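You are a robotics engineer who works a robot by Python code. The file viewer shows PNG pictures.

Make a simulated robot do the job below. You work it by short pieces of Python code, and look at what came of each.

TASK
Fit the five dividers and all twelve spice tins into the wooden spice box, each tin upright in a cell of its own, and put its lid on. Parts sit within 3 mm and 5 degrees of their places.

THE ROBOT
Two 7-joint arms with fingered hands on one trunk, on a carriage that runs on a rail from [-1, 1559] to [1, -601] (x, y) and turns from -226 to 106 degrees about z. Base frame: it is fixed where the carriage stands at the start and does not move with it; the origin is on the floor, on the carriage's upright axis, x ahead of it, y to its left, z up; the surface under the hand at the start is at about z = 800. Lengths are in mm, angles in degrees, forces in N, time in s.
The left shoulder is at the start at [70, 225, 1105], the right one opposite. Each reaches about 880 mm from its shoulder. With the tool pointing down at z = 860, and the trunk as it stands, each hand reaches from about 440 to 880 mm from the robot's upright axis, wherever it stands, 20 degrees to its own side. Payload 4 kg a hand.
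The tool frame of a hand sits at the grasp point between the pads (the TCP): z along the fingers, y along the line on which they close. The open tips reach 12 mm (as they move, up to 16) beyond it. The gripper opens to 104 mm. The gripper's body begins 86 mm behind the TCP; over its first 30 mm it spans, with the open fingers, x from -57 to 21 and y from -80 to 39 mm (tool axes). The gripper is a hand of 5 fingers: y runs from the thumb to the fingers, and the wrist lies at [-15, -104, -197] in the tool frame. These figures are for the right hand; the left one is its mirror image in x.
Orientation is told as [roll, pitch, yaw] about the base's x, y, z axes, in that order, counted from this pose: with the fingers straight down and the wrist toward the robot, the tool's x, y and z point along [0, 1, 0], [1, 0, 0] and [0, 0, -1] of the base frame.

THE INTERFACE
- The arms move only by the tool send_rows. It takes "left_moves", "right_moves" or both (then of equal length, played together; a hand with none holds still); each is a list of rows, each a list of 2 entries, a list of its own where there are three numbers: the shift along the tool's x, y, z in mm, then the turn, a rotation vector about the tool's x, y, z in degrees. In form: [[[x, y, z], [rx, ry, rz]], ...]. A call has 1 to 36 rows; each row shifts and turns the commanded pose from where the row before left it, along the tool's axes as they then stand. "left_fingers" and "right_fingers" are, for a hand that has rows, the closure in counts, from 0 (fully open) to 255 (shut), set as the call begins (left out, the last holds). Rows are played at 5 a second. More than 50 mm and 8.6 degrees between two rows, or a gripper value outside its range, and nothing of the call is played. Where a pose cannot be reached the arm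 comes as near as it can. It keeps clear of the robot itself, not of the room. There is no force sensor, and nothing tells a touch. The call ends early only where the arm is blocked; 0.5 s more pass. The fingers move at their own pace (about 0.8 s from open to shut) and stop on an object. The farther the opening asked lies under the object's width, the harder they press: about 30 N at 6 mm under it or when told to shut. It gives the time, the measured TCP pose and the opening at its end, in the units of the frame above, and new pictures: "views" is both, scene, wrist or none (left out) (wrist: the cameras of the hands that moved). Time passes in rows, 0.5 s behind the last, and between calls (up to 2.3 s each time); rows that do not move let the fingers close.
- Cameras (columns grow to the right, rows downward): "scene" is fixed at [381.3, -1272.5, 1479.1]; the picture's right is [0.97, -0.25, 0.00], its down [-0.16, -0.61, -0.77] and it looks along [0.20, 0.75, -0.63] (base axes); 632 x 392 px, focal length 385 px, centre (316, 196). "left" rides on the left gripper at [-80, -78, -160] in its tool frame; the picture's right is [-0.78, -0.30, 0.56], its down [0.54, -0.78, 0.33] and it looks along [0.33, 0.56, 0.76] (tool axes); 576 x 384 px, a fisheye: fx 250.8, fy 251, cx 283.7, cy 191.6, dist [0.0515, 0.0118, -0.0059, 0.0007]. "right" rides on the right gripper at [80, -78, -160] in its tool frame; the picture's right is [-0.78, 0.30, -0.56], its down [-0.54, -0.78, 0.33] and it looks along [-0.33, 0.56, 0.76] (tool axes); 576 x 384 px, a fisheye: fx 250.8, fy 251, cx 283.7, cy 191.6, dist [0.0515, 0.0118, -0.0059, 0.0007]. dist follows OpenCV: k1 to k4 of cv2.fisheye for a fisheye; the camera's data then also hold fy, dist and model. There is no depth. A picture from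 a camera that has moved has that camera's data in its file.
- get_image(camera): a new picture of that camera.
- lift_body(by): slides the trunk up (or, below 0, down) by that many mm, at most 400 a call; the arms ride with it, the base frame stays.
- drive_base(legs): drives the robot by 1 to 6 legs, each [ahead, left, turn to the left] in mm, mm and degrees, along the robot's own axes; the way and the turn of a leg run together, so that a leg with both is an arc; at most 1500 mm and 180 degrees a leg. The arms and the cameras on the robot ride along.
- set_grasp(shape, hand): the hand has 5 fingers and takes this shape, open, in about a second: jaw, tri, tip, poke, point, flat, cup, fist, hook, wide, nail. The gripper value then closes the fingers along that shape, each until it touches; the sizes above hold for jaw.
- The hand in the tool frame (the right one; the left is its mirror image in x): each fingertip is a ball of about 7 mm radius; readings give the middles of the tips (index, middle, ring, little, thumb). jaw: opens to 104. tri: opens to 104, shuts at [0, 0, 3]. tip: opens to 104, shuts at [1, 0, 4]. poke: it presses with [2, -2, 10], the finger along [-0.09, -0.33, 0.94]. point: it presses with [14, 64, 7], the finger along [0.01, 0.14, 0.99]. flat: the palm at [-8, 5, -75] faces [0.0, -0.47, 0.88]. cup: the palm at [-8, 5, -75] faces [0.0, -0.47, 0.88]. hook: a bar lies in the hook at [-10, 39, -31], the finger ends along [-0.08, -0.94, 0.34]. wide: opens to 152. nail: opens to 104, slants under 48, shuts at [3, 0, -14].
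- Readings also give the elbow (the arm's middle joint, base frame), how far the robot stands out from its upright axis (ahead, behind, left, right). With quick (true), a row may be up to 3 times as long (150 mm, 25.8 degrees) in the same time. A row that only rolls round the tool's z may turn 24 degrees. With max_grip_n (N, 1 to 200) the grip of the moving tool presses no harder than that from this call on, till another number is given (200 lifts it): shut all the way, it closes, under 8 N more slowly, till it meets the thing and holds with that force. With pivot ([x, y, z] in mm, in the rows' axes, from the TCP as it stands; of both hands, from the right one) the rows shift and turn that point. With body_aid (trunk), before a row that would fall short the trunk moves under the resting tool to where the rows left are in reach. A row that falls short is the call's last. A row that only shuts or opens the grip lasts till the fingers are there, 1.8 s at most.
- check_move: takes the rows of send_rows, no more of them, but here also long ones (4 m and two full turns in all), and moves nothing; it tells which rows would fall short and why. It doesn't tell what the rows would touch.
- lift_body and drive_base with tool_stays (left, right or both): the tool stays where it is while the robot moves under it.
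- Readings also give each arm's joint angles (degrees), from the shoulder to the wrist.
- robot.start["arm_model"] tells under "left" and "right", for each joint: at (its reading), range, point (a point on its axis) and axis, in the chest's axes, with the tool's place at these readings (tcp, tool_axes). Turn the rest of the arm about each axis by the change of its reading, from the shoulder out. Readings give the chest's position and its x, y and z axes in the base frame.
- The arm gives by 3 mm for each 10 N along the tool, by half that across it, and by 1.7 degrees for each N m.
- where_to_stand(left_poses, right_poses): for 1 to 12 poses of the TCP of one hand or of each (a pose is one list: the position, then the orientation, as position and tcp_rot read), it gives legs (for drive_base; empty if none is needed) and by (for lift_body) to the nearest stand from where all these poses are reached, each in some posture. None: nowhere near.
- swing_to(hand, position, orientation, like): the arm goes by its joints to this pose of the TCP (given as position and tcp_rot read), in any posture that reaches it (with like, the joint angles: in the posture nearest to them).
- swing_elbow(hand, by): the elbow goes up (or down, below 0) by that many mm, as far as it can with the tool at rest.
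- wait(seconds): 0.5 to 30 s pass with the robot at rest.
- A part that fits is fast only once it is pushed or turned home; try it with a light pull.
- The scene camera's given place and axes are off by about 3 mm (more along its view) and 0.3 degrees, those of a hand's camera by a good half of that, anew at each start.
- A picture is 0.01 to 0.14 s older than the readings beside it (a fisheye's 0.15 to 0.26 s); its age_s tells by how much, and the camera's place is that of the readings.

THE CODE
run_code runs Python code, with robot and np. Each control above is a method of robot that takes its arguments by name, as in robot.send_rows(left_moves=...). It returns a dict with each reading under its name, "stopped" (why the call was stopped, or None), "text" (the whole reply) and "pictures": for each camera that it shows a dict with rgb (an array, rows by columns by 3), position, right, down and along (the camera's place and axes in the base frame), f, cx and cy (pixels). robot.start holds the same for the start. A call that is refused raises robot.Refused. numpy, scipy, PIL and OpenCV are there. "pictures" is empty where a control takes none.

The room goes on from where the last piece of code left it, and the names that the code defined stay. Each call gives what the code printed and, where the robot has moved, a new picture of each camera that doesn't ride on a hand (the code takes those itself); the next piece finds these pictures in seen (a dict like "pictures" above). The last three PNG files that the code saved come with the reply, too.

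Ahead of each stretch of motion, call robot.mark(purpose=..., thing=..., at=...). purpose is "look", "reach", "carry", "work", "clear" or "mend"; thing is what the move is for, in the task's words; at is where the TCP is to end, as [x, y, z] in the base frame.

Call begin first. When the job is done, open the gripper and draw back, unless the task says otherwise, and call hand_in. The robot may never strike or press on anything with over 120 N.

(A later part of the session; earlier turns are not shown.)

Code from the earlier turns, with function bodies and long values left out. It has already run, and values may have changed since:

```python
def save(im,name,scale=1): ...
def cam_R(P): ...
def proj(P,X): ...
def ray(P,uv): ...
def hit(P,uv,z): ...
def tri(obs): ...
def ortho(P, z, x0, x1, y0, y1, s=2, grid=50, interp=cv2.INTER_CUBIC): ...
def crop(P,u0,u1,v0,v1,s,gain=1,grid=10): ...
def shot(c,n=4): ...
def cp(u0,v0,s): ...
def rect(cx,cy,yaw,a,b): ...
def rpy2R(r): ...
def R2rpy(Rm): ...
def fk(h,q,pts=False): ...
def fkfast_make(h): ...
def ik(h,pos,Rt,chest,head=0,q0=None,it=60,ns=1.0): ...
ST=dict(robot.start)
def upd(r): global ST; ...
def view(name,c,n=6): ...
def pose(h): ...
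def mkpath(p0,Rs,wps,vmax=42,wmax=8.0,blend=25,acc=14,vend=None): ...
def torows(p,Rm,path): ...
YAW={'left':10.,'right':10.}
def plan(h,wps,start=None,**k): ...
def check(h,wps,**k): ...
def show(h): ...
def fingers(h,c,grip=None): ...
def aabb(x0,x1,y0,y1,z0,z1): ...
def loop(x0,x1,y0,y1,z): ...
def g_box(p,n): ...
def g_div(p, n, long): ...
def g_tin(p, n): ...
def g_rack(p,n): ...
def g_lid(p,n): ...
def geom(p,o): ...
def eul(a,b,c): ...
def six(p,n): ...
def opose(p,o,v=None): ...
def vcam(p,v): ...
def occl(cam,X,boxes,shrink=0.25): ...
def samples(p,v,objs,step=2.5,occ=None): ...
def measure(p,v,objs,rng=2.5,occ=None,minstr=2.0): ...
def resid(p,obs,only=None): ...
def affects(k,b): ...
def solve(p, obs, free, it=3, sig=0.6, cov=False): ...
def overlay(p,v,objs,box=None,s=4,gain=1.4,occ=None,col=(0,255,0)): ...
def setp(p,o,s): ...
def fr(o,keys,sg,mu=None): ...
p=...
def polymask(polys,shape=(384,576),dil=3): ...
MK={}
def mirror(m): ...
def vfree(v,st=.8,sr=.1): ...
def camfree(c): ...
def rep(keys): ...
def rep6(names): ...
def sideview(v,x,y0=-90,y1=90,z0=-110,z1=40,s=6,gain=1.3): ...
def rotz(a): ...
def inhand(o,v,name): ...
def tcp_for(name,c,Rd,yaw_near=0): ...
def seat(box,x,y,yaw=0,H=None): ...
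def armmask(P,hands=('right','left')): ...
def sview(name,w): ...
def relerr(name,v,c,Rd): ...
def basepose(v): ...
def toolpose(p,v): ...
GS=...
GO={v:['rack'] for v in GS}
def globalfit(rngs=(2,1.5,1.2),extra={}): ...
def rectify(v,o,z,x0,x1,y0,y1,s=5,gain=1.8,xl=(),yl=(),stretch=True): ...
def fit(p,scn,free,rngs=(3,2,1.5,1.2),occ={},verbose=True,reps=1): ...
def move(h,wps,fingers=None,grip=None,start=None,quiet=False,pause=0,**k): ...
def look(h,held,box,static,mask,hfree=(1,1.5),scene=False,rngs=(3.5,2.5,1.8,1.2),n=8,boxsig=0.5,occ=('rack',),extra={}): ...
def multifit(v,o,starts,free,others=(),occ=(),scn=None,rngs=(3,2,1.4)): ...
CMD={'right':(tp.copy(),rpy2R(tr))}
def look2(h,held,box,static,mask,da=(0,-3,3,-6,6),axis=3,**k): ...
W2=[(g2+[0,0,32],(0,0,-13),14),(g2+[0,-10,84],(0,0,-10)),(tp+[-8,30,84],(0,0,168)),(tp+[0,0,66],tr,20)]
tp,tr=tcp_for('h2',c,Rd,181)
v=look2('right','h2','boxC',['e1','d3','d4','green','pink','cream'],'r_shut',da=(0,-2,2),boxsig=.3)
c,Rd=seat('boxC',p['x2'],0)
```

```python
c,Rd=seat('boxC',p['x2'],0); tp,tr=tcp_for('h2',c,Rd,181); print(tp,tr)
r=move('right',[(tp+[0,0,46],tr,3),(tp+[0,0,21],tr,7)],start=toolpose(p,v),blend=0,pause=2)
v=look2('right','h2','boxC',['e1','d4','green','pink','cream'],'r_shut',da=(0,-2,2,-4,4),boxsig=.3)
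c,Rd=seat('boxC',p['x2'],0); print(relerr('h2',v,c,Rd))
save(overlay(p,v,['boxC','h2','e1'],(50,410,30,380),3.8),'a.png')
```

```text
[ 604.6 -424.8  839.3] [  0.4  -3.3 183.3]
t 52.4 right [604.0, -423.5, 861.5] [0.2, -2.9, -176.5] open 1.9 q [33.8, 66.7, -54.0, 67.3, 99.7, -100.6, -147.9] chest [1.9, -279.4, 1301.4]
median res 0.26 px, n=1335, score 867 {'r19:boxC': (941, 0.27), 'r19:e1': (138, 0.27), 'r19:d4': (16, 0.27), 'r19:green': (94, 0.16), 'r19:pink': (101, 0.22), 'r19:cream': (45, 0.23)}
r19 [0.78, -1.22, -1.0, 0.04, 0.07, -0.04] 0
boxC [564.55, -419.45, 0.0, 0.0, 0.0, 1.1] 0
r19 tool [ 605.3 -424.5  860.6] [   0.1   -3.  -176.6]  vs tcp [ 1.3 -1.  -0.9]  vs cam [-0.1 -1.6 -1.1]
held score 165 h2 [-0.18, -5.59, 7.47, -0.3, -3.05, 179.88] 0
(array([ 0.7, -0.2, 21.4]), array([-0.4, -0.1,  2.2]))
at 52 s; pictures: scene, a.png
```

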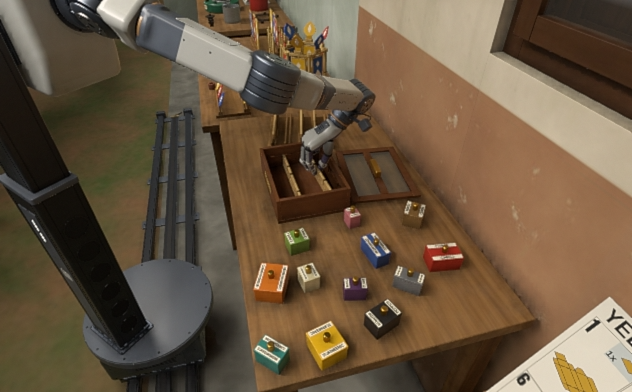

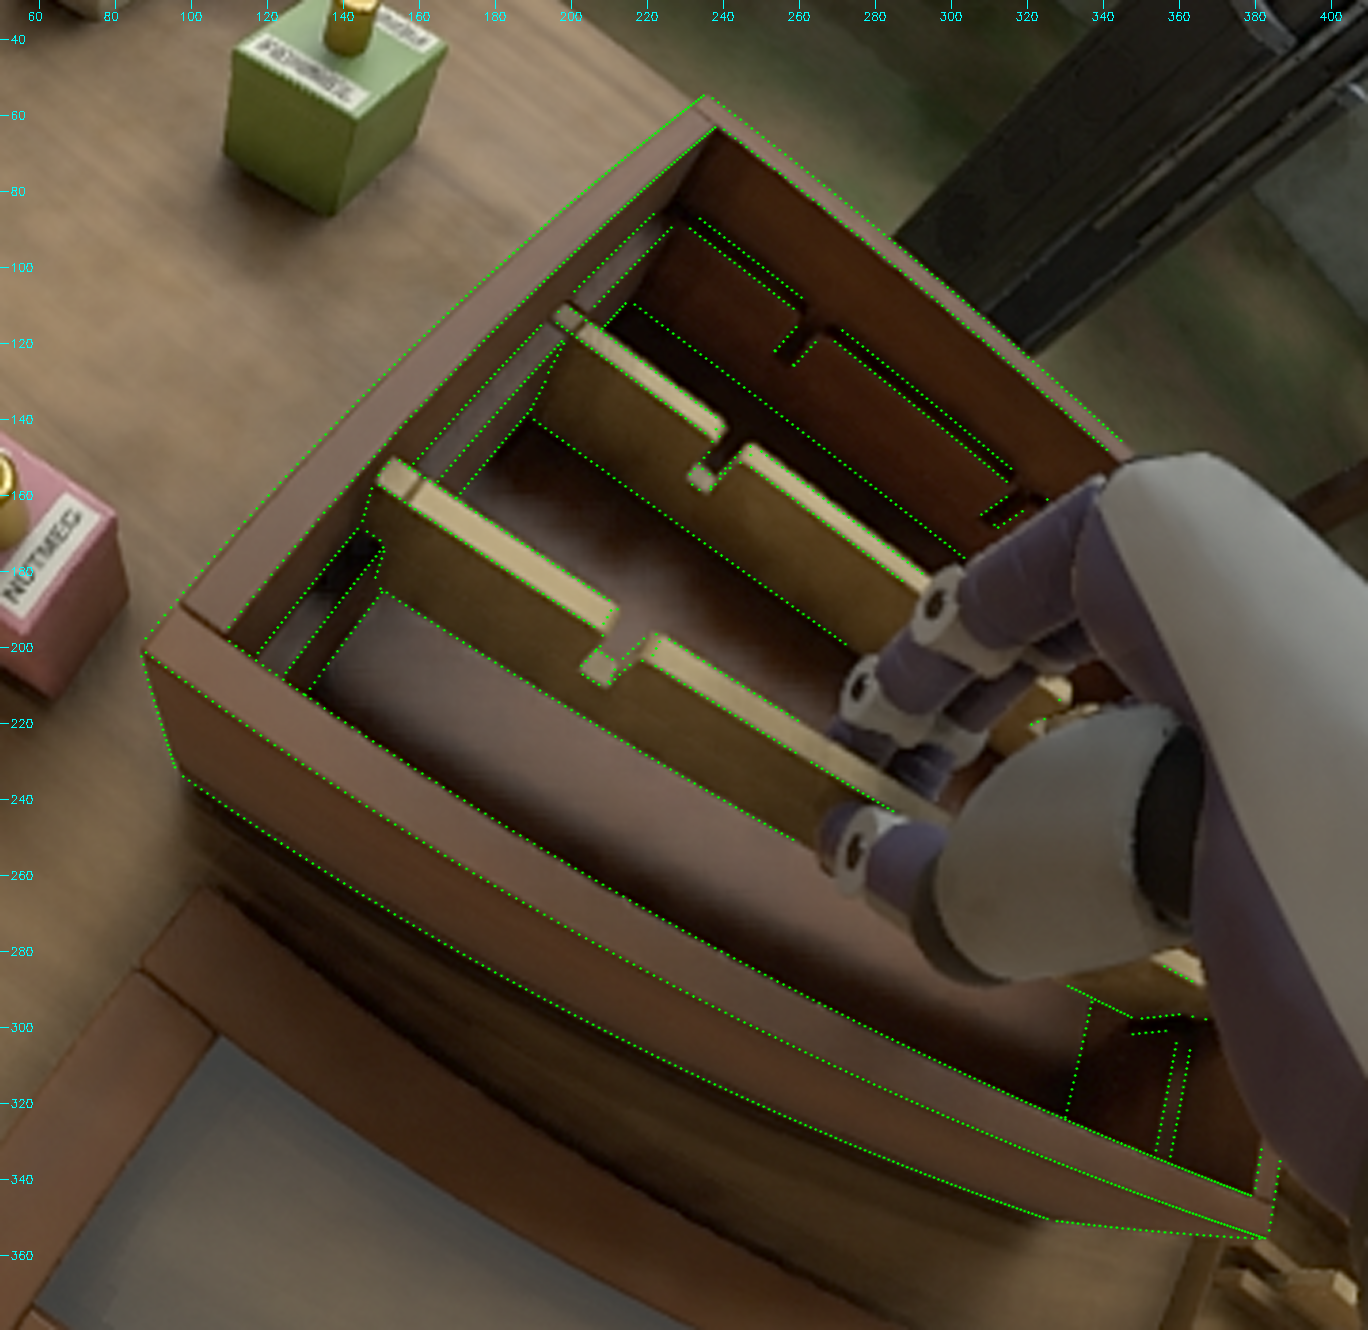

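```python
print(ST['right_fingertips'])
c,Rd=seat('boxC',p['x2'],0); tp,tr=tcp_for('h2',c,Rd,181); print(tp,tr)
r=move('right',[(tp+[0,0,20.3],tr,4)],start=toolpose(p,v),blend=0,pause=2,wmax=1.2,vmax=4)
v=look2('right','h2','boxC',['e1','d4','green','pink','cream'],'r_shut',da=(0,-2,2),boxsig=.3,axis=5)
c,Rd=seat('boxC',p['x2'],0); print(relerr('h2',v,c,Rd)); print(ST['right_fingertips'])
save(overlay(p,v,['boxC','h2','e1'],(50,410,30,380),3.8),'a.png')
```

```text
[[6.4, 6.7, 3.0], [-8.1, 6.4, 4.2], [-24.1, -4.2, -66.2], [-37.4, -4.6, -70.2], [-1.6, -7.6, 1.5]]
[ 604.3 -424.2  839.1] [ -0.3  -3.1 181.2]
t 53.7 right [604.7, -422.6, 860.2] [-0.2, -3.3, -178.6] open 1.9 q [33.2, 66.8, -53.5, 66.6, 101.0, -100.2, -147.1] chest [2.0, -279.3, 1301.3]
median res 0.26 px, n=1350, score 883 {'r20:boxC': (951, 0.28), 'r20:e1': (140, 0.24), 'r20:d4': (22, 0.32), 'r20:green': (97, 0.13), 'r20:pink': (99, 0.23), 'r20:cream': (41, 0.16)}
r20 [-0.26, -1.62, -0.83, 0.04, 0.08, -0.01] 0
boxC [564.59, -419.45, 0.0, 0.0, 0.0, 1.09] 0
r20 tool [ 604.6 -424.1  859.8] [  -0.2   -3.4 -178.6]  vs tcp [-0.1 -1.5 -0.4]  vs cam [-0.6 -1.8 -1.7]
held score 161 h2 [-0.11, -5.11, 7.37, -1.17, -3.4, 183.95] 0
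(array([ 0.2, -0.4, 20.6]), array([-0.7, -0.1,  4.2]))
[[8.6, 6.1, 3.6], [-7.3, 5.9, 4.0], [-24.1, -4.2, -66.2], [-37.4, -4.6, -70.2], [-1.5, -8.9, 2.2]]
at 54 s; pictures: scene, a.png
```

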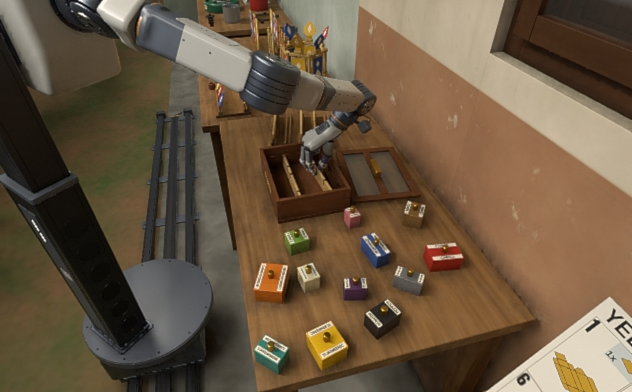

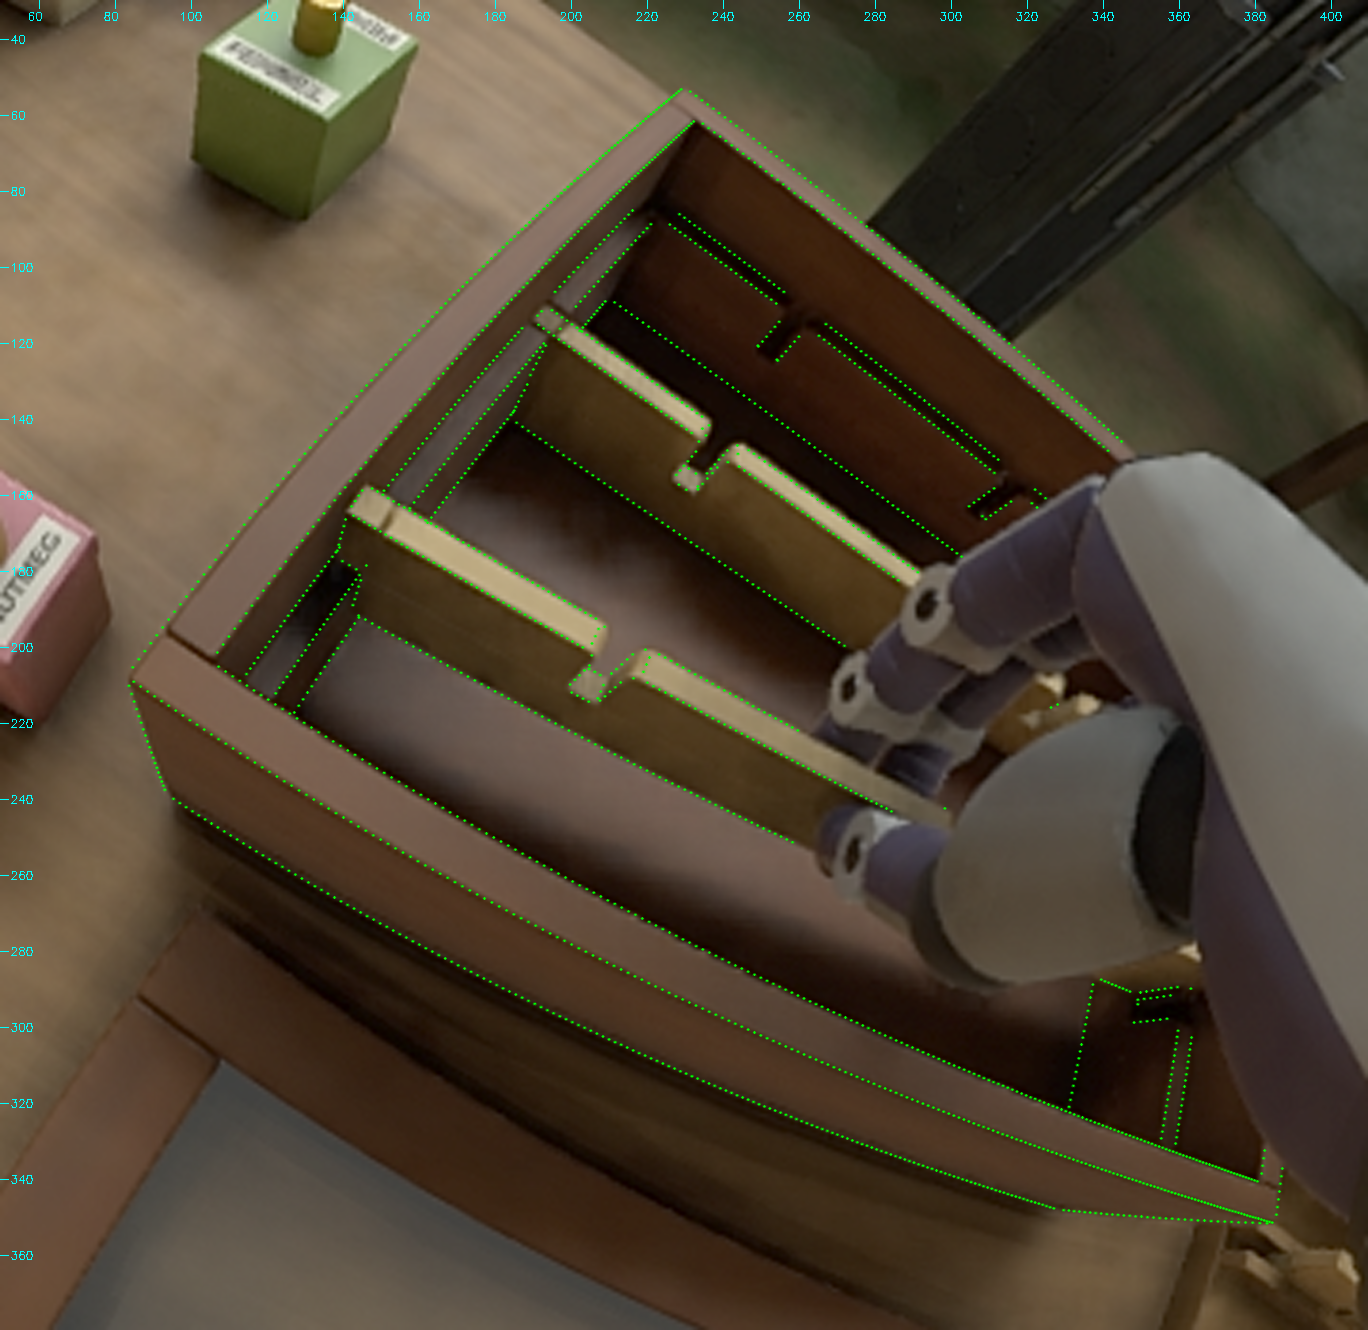

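```python
r=upd(robot.send_rows(right_moves=[[[0,0,0],[0,0,0]]]*3,right_fingers=255,max_grip_n=200,views='none')); show('right')
v=look2('right','h2','boxC',['e1','d4','green','pink','cream'],'r_shut',da=(0,-2,2,-4,-6),boxsig=.3,axis=5)
c,Rd=seat('boxC',p['x2'],0); print(relerr('h2',v,c,Rd)); print(ST['right_fingertips'])
save(overlay(p,v,['boxC','h2','e1'],(50,410,30,380),3.8),'a.png')
```

```text
t 54.4 right [603.7, -424.5, 860.6] [-0.2, -3.4, -178.5] open 1.5 q [33.2, 66.8, -53.5, 66.6, 101.0, -100.2, -147.1] chest [1.9, -279.7, 1301.4]
median res 0.26 px, n=1361, score 888 {'r21:boxC': (960, 0.28), 'r21:e1': (143, 0.26), 'r21:d4': (19, 0.17), 'r21:green': (97, 0.14), 'r21:pink': (101, 0.21), 'r21:cream': (41, 0.15)}
r21 [0.32, -0.05, -1.3, 0.02, 0.06, -0.07] 0
boxC [564.65, -419.45, 0.0, 0.0, 0.0, 1.09] 0
r21 tool [ 604.3 -424.3  859.3] [  -0.2   -3.4 -178.6]  vs tcp [ 0.6  0.2 -1.3]  vs cam [-0.2 -0.4 -1.3]
held score 167 h2 [0.28, -5.29, 7.38, 1.19, -4.63, 179.31] 0
(array([-0.5, -0.4, 20.1]), array([ 1.3, -1.2, -0.4]))
[[5.6, 7.0, 4.8], [-10.1, 6.1, 2.4], [-24.1, -4.2, -66.2], [-37.4, -4.6, -70.2], [-0.6, -8.8, 2.3]]
at 54 s; pictures: scene, a.png
```

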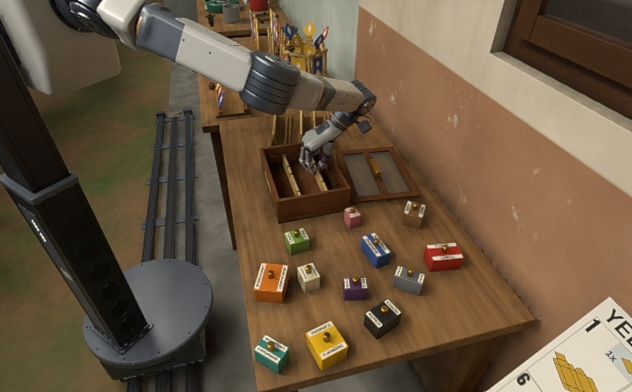

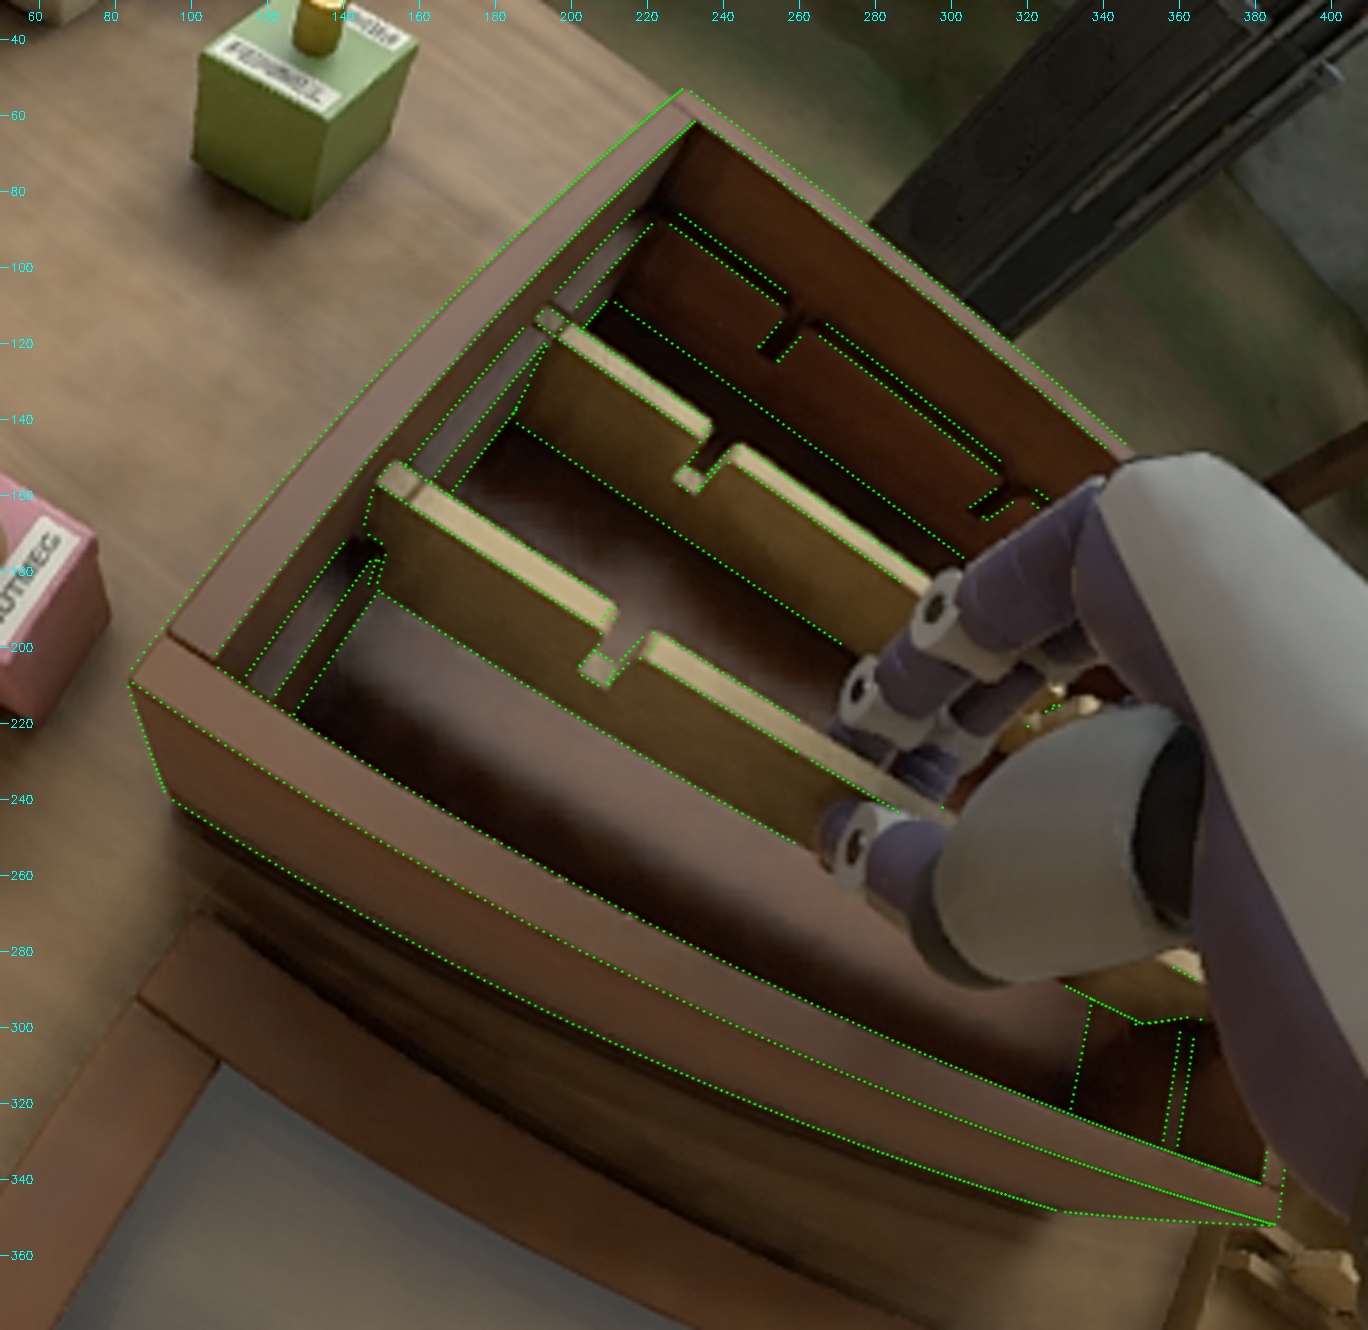

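```python
c,Rd=seat('boxC',p['x2'],0); tp,tr=tcp_for('h2',c,Rd,181); print(tp,tr)
r=move('right',[(tp+[0,0,20],tr,2),(tp+[0,0,19.5],tr,1),(tp+[0,0,13],tr,3)],start=toolpose(p,v),blend=0,pause=1,wmax=1.5,vmax=3)
CMD['right']=(tp+[0,0,13],rpy2R(tr))
v=look2('right','h2','boxC',['e1','d4','green','pink','cream'],'r_shut',da=(0,-2,2,-4,4),boxsig=.3)
c,Rd=seat('boxC',p['x2'],0); print(relerr('h2',v,c,Rd)); print(ST['right_fingertips'])
save(overlay(p,v,['boxC','h2','e1'],(50,410,30,380),3.8),'a.png')
```

```text
[ 604.7 -424.1  839.3] [  1.1  -4.6 181.7]
t 55.8 right [605.5, -423.4, 853.9] [1.0, -4.5, -178.5] open 1.5 q [34.2, 64.8, -54.1, 63.7, 99.7, -101.7, -147.6] chest [1.9, -279.7, 1301.4]
median res 0.26 px, n=1355, score 871 {'r22:boxC': (957, 0.28), 'r22:e1': (146, 0.27), 'r22:d4': (9, 0.55), 'r22:green': (94, 0.17), 'r22:pink': (104, 0.2), 'r22:cream': (45, 0.31)}
r22 [-0.05, -1.42, -1.2, 0.06, 0.07, -0.04] 0
boxC [564.62, -419.43, 0.0, 0.0, 0.0, 1.09] 0
r22 tool [ 605.4 -425.   853.1] [   1.    -4.5 -178.6]  vs tcp [-0.1 -1.6 -0.8]  vs cam [ 0.1 -1.  -2. ]
held score 165 h2 [0.43, -5.28, 7.31, 3.47, -5.18, 178.72] 0
(array([ 0.5, -1. , 13.8]), array([ 2.4, -0.7, -0.9]))
[[7.2, 7.5, 4.0], [-10.1, 6.1, 2.4], [-24.1, -4.2, -66.2], [-37.4, -4.6, -70.2], [-0.6, -8.8, 2.3]]
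at 56 s; pictures: scene, a.png
```

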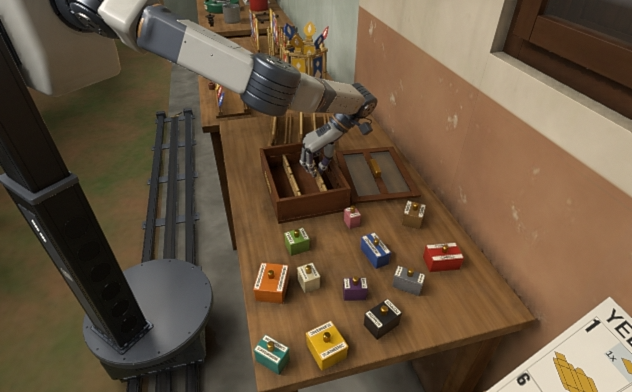

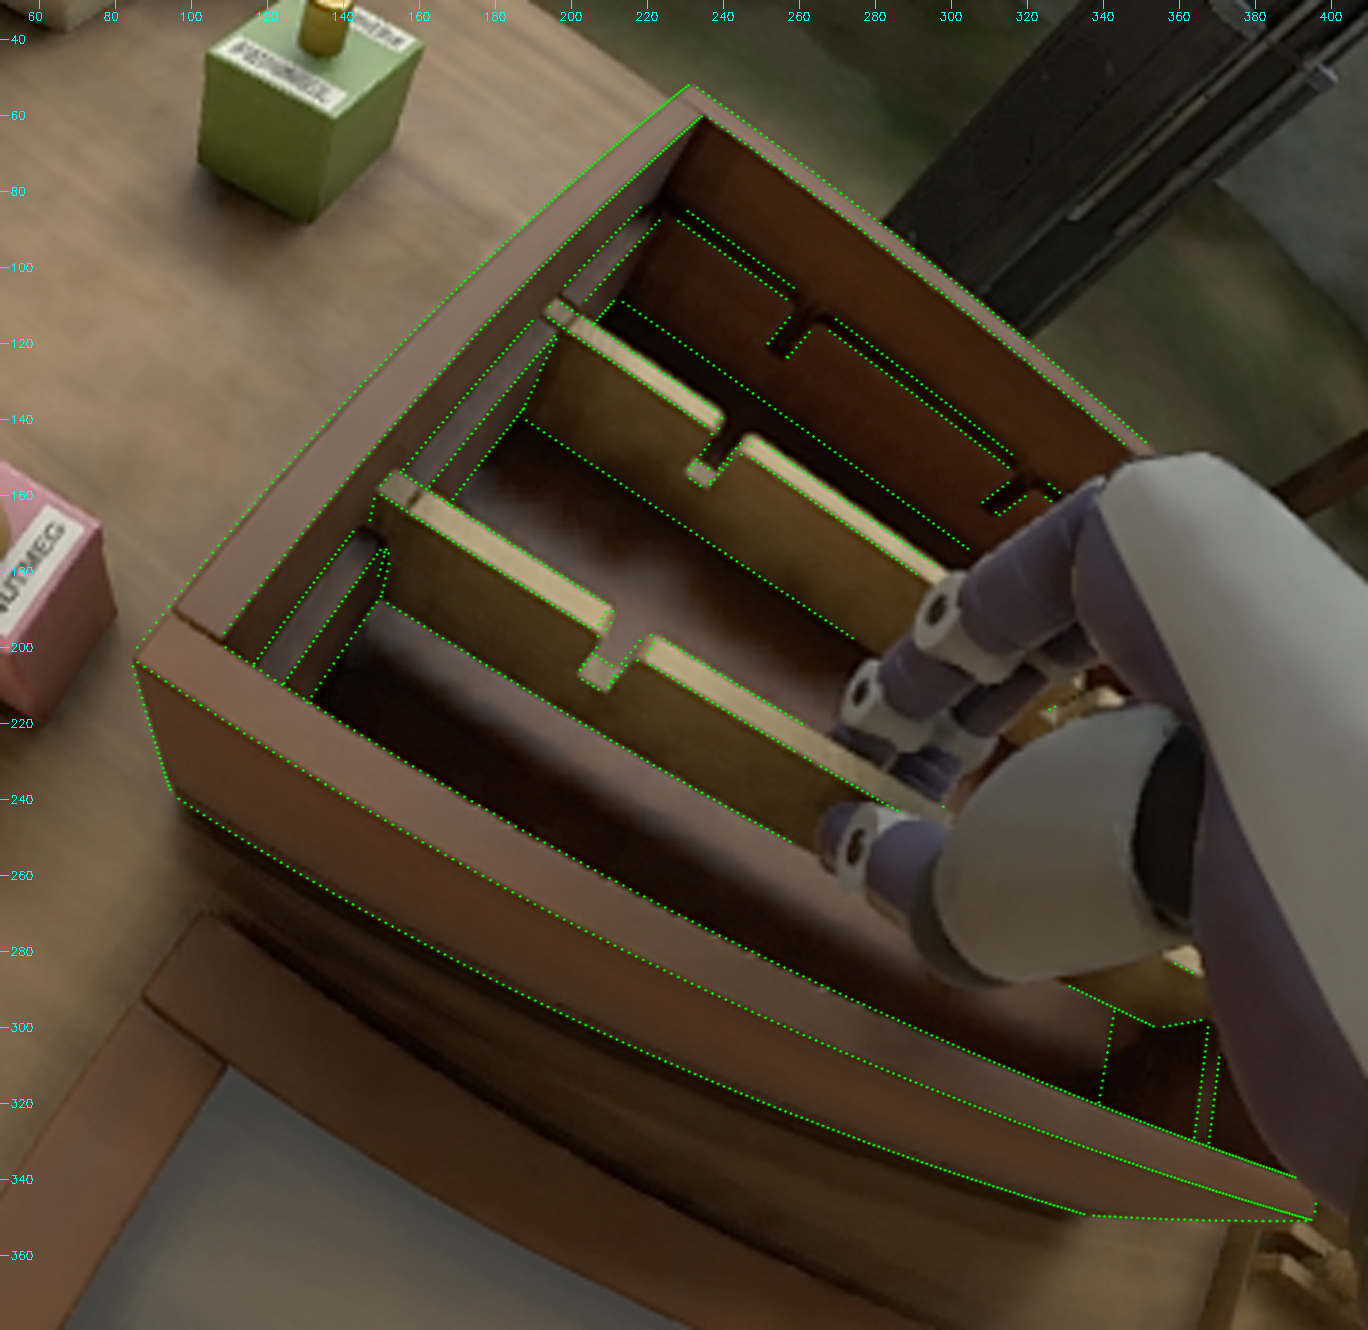

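```python
T0,Q0=CMD['right']; Q1=rotz(.75)@Q0; T1=T0+[-1.1,.2,0]
r=move('right',[(T1,R2rpy(Q1)+[0,0,360],1),(T1+[0,0,-3],R2rpy(Q1)+[0,0,360],1.5)],start=CMD['right'],blend=0,pause=2,wmax=1.5,vmax=3)
CMD['right']=(T1+[0,0,-3],Q1)
v=look2('right','h2','boxC',['e1','d4','green','pink','cream'],'r_shut',da=(0,-2,2,-4,4),boxsig=.3)
c,Rd=seat('boxC',p['x2'],0); print(relerr('h2',v,c,Rd)); print(ST['right_fingertips'])
save(overlay(p,v,['boxC','h2','e1'],(50,410,30,380),3.8),'a.png')
```

```text
t 57.1 right [604.4, -424.8, 850.9] [1.0, -4.2, -177.5] open 1.6 q [34.1, 64.7, -54.2, 64.0, 99.0, -101.6, -148.1] chest [2.0, -279.9, 1301.4]
median res 0.26 px, n=1361, score 881 {'r23:boxC': (967, 0.28), 'r23:e1': (145, 0.27), 'r23:d4': (8, 0.39), 'r23:green': (96, 0.15), 'r23:pink': (103, 0.22), 'r23:cream': (42, 0.2)}
r23 [0.2, -0.64, -0.37, -0.03, 0.05, -0.0] 0
boxC [564.66, -419.41, 0.0, 0.0, 0.0, 1.08] 0
r23 tool [ 604.5 -425.   850.6] [   1.    -4.3 -177.5]  vs tcp [ 0.1 -0.2 -0.3]  vs cam [ 0.4 -1.4 -0.5]
held score 167 h2 [0.33, -4.85, 7.8, 4.4, -6.24, 177.91] 0
(array([-0.4, -1.4, 11.7]), array([ 3.2, -2. , -0.6]))
[[7.2, 7.5, 4.0], [-10.1, 6.1, 2.4], [-24.1, -4.2, -66.2], [-37.4, -4.6, -70.2], [-0.1, -7.6, 1.8]]
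at 57 s; pictures: scene, a.png
```

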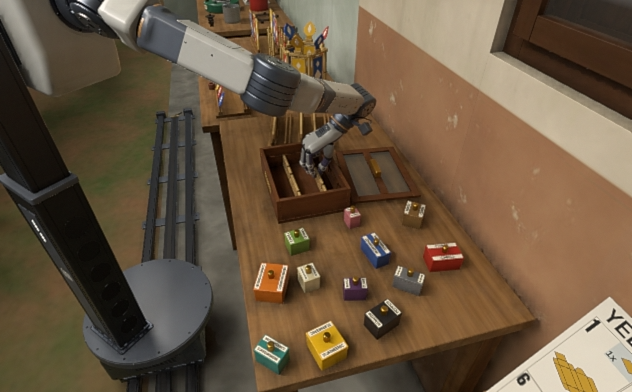

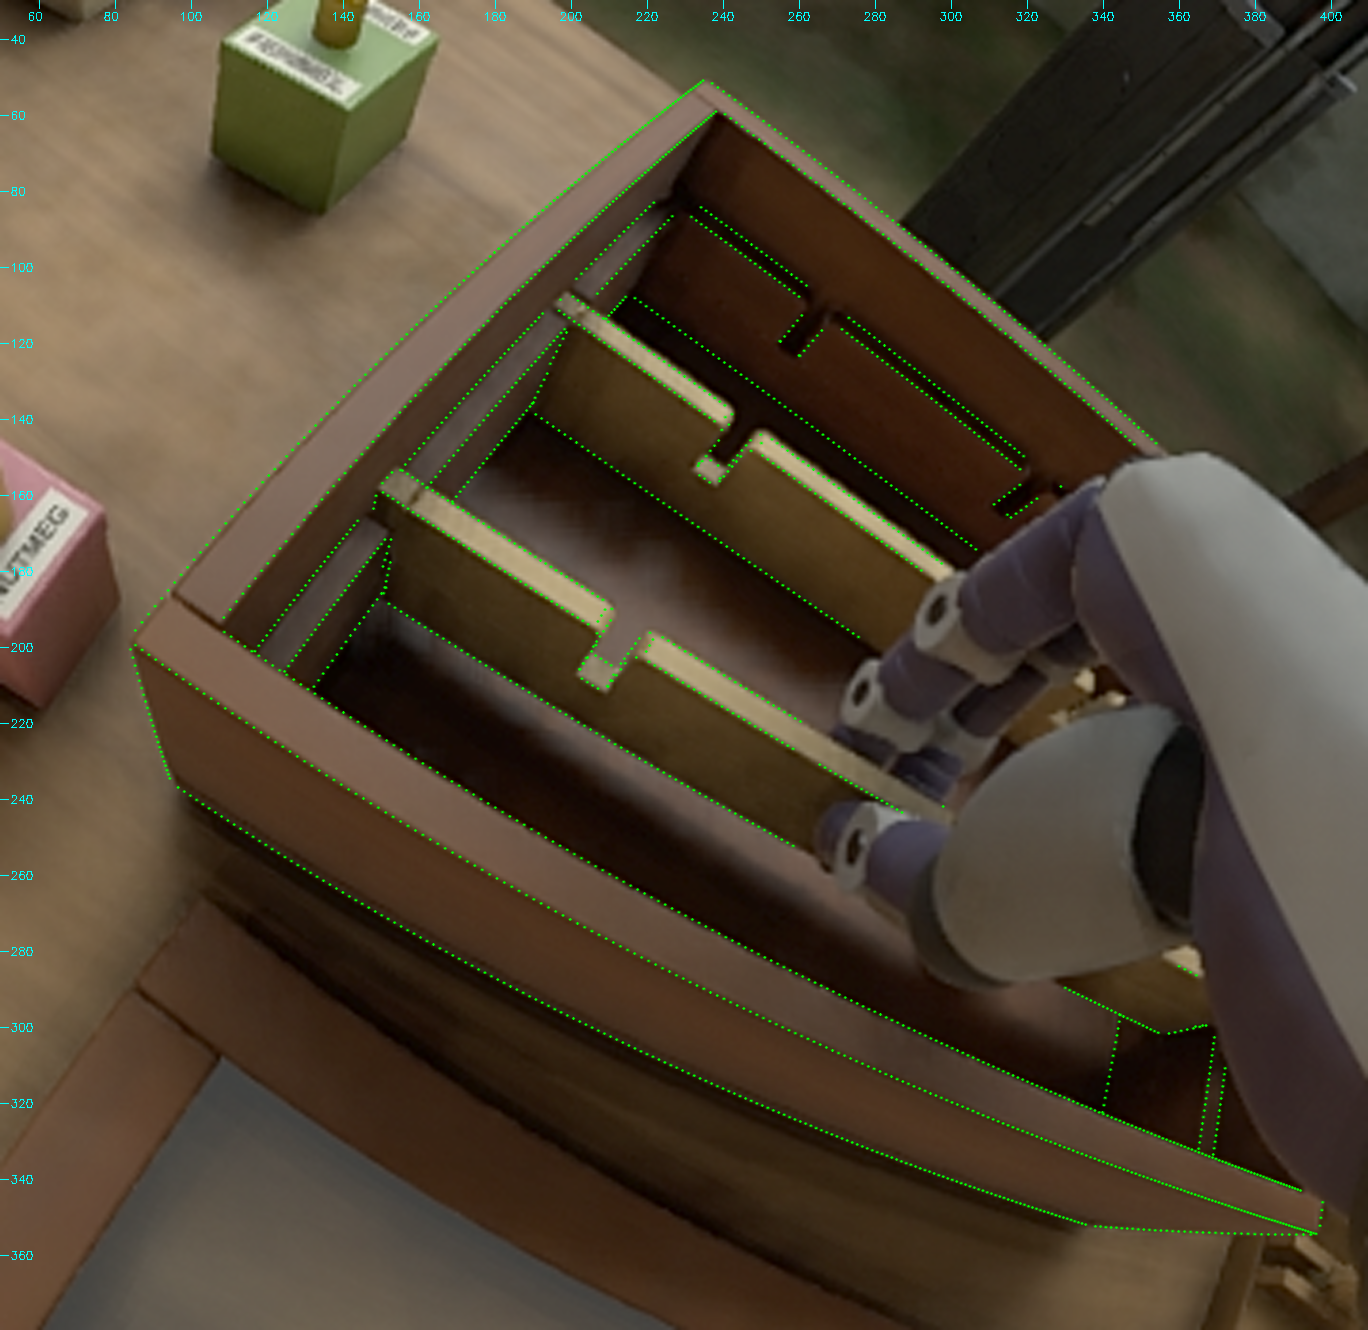

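```python
Ps=view('s23','scene',12); Ps['with']='r23'; Ps['mask']=np.zeros((392,632),bool)
save(np.hstack([crop(Ps,285,335,135,200,13,1.6),overlay(p,'s23',['boxC','h2'],(285,335,135,200),13,1.6)]),'a.png')
P=view('r23b','right',24); P['mask']=MK['r_shut']; setp(p,'r23b',six(p,'r23'))
save(np.hstack([crop(P,325,390,275,335,11,2.4),overlay(p,'r23b',['boxC','h2'],(325,390,275,335),11,2.4)]),'b.png')
save(np.hstack([crop(P,130,195,135,200,11,2.2),overlay(p,'r23b',['boxC','h2'],(130,195,135,200),11,2.2)]),'c.png')
```

```text
at 57 s; pictures: a.png, b.png, c.png
```

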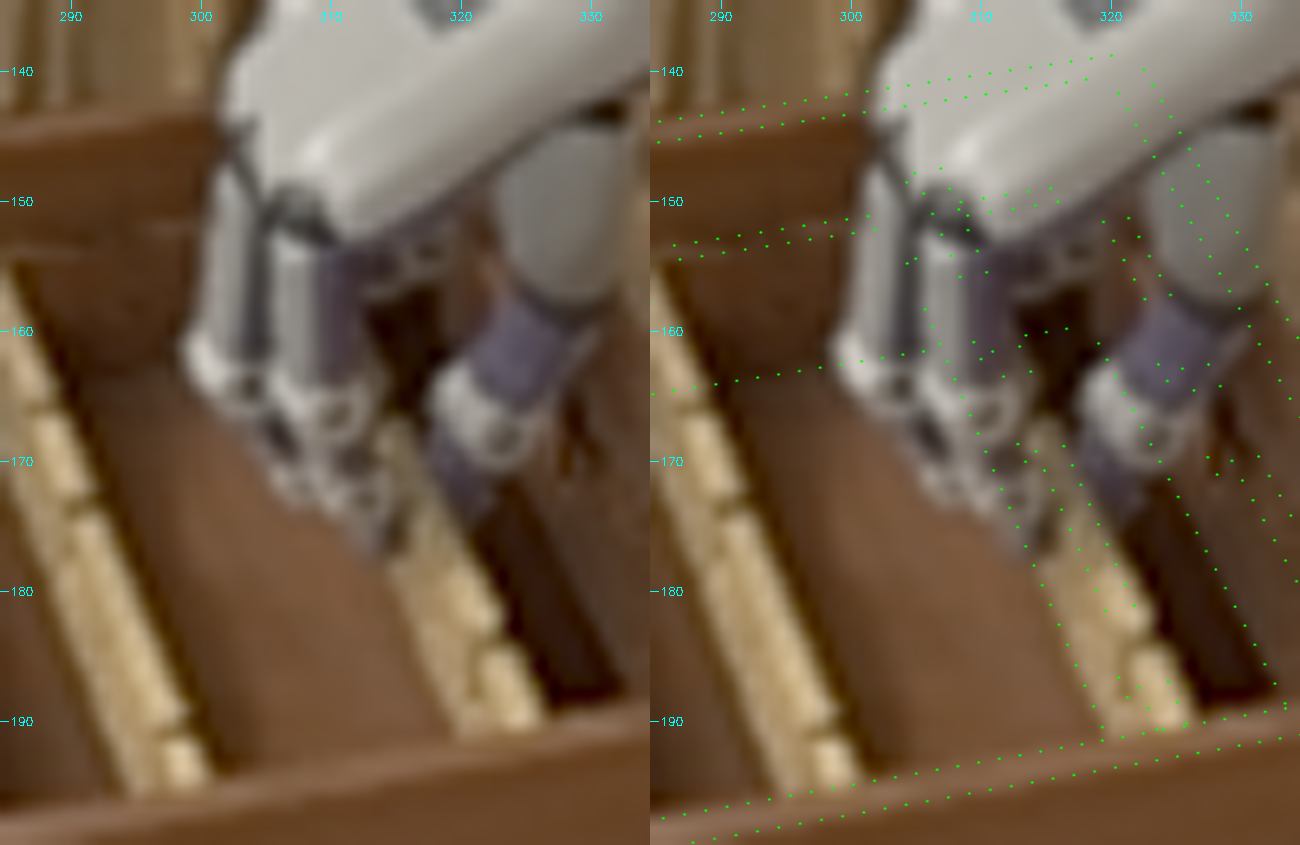

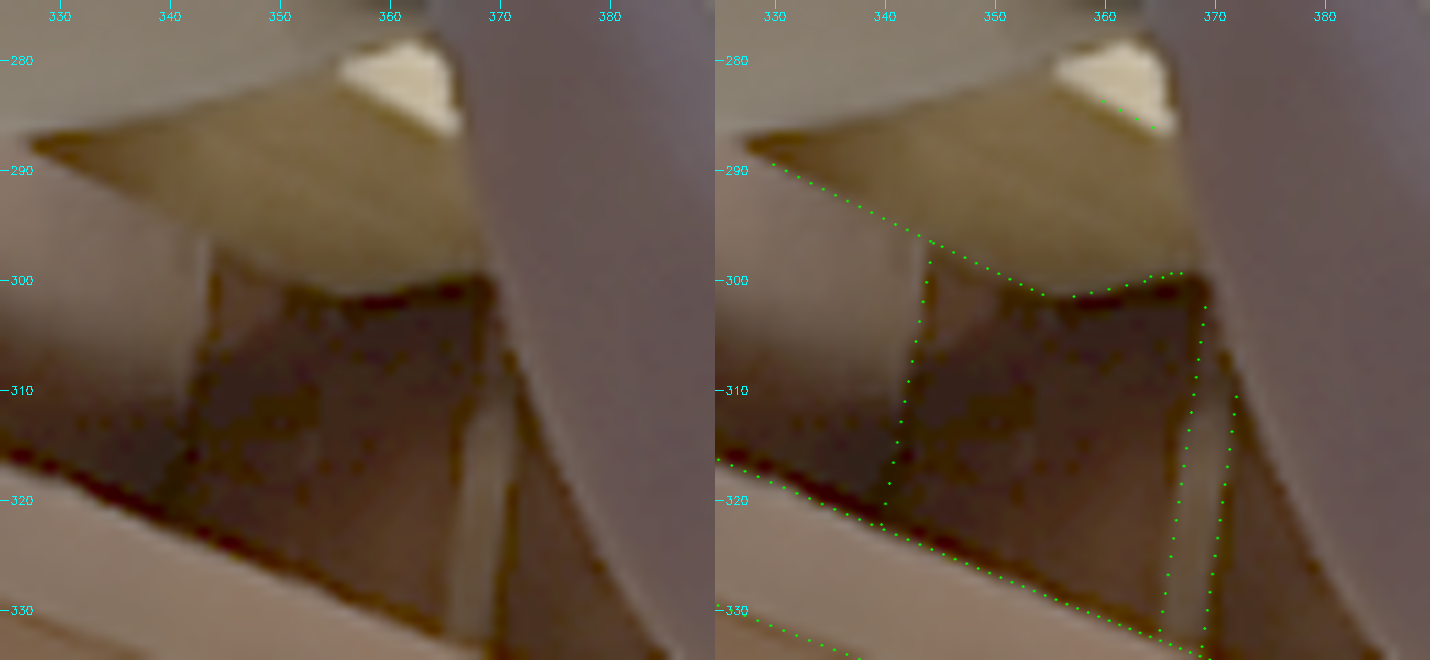

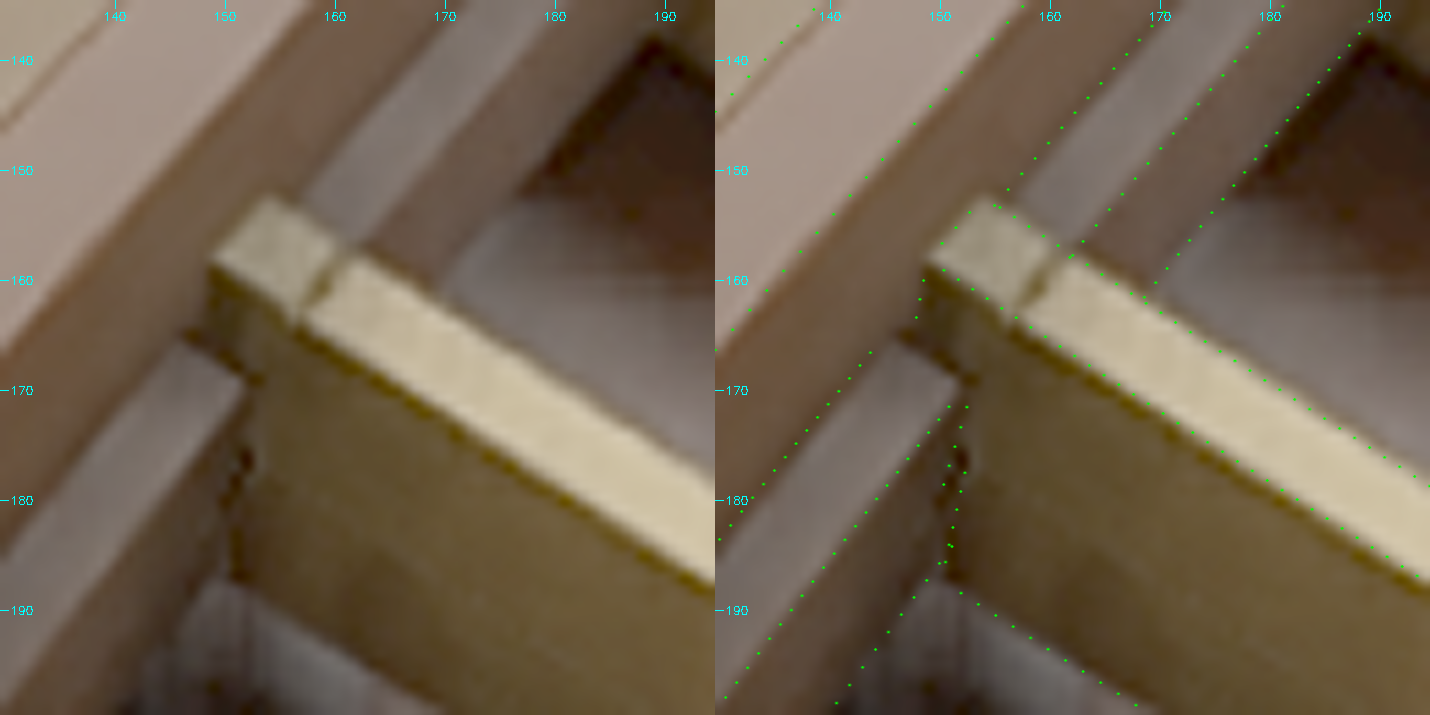

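```python
T0,Q0=CMD['right']; Q1=eul(-2.6,1.0,0)@Q0; T1=T0+[-.8,.3,4.3]
f360=lambda Q:(lambda r:r+[0,0,360*np.round((YAW['right']-r[2])/360)])(R2rpy(Q))
r=move('right',[(T1,f360(Q1),2),(T1+[0,0,-3],f360(Q1),1.5)],start=CMD['right'],blend=0,pause=2,wmax=1.5,vmax=3)
CMD['right']=(T1+[0,0,-3],Q1)
v=look2('right','h2','boxC',['e1','d4','green','pink','cream'],'r_shut',da=(0,-2,2,-4,4),boxsig=.3)
c,Rd=seat('boxC',p['x2'],0); print(relerr('h2',v,c,Rd)); print(ST['right_fingertips'])
save(overlay(p,v,['boxC','h2','e1'],(50,410,30,380),3.8),'a.png')
```

```text
t 58.6 right [603.6, -422.9, 852.7] [3.6, -5.5, -177.5] open 1.5 q [35.5, 63.2, -55.1, 62.7, 97.5, -103.9, -146.5] chest [2.0, -279.4, 1301.4]
median res 0.25 px, n=1354, score 893 {'r24:boxC': (945, 0.27), 'r24:e1': (146, 0.25), 'r24:d4': (2, 0.13), 'r24:green': (91, 0.15), 'r24:pink': (100, 0.22), 'r24:cream': (70, 0.21)}
r24 [-0.03, -1.2, -0.88, -0.0, 0.08, -0.09] 0
boxC [564.26, -419.11, 0.0, 0.0, 0.0, 1.11] 0
r24 tool [ 603.7 -424.   851.6] [   3.6   -5.6 -177.6]  vs tcp [ 0.1 -1.1 -1.1]  vs cam [-0.2 -1.5 -0.4]
held score 163 h2 [0.12, -4.67, 8.08, 6.3, -5.55, 178.25] 0
(array([-0.4, -0.4, 12.7]), array([ 2.6, -0.1, -0.1]))
[[7.2, 7.5, 4.0], [-10.1, 6.1, 2.4], [-24.1, -4.2, -66.2], [-37.4, -4.6, -70.2], [-0.1, -7.6, 1.8]]
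at 59 s; pictures: scene, a.png
```

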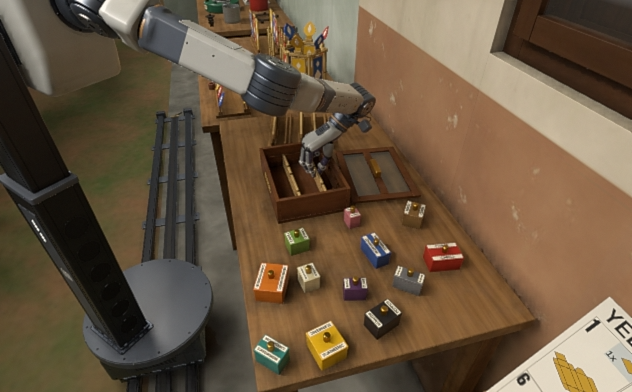

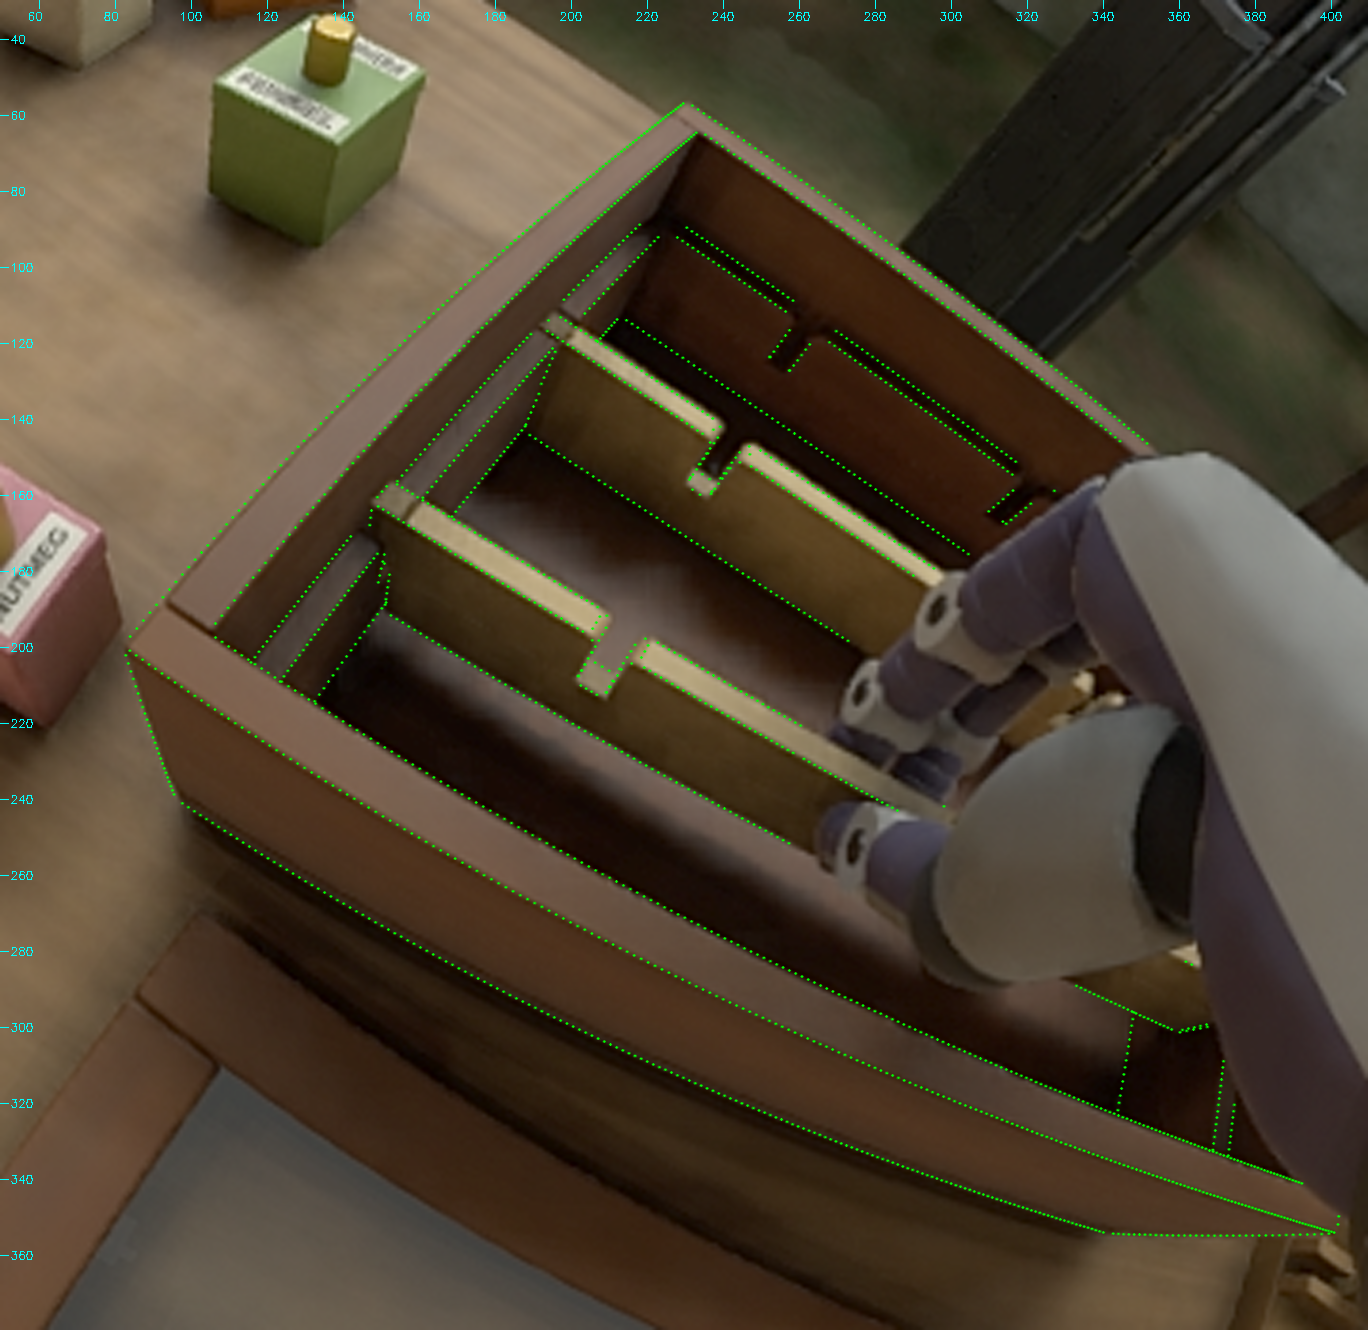

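```python
T0,Q0=CMD['right']; Q1=eul(-2.2,0,0)@Q0; T1=T0+[.2,-.9,4.2]
r=move('right',[(T1,f360(Q1),2),(T1+[0,0,-.3],f360(Q1),.5),(T1+[0,0,-5],f360(Q1),2)],start=CMD['right'],blend=0,pause=2,wmax=1.5,vmax=3)
CMD['right']=(T1+[0,0,-5],Q1)
v=look2('right','h2','boxC',['e1','green','pink','cream'],'r_shut',da=(0,-2,2,-4,4),boxsig=.4)
c,Rd=seat('boxC',p['x2'],0); print(relerr('h2',v,c,Rd)); print(ST['right_fingertips'])
save(overlay(p,v,['boxC','h2','e1'],(50,410,30,380),3.8),'a.png')
```

```text
t 60.3 right [603.8, -423.4, 850.9] [5.9, -5.6, -178.2] open 0.5 q [36.2, 62.2, -55.6, 62.0, 96.2, -104.8, -144.6] chest [2.1, -279.1, 1301.4]
median res 0.23 px, n=1335, score 903 {'r25:boxC': (929, 0.24), 'r25:e1': (147, 0.26), 'r25:green': (89, 0.16), 'r25:pink': (98, 0.18), 'r25:cream': (72, 0.21)}
r25 [-0.06, -0.24, -0.94, -0.01, 0.17, -0.07] 0
boxC [564.18, -419.03, 0.0, 0.0, 0.0, 1.14] 0
r25 tool [ 603.7 -423.5  850.3] [   5.9   -5.8 -178.3]  vs tcp [-0.1 -0.1 -0.6]  vs cam [ 0.  -0.5 -1.6]
held score 171 h2 [-0.52, -4.15, 7.56, 2.03, -4.46, 178.89] 0
(array([ 0.4, -0.3, 10.8]), array([-4. ,  1.2, -0.1]))
[[11.1, 5.6, 3.3], [-9.2, 6.5, 2.5], [-24.1, -4.2, -66.2], [-37.4, -4.6, -70.2], [-0.1, -7.6, 1.8]]
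at 60 s; pictures: scene, a.png
```

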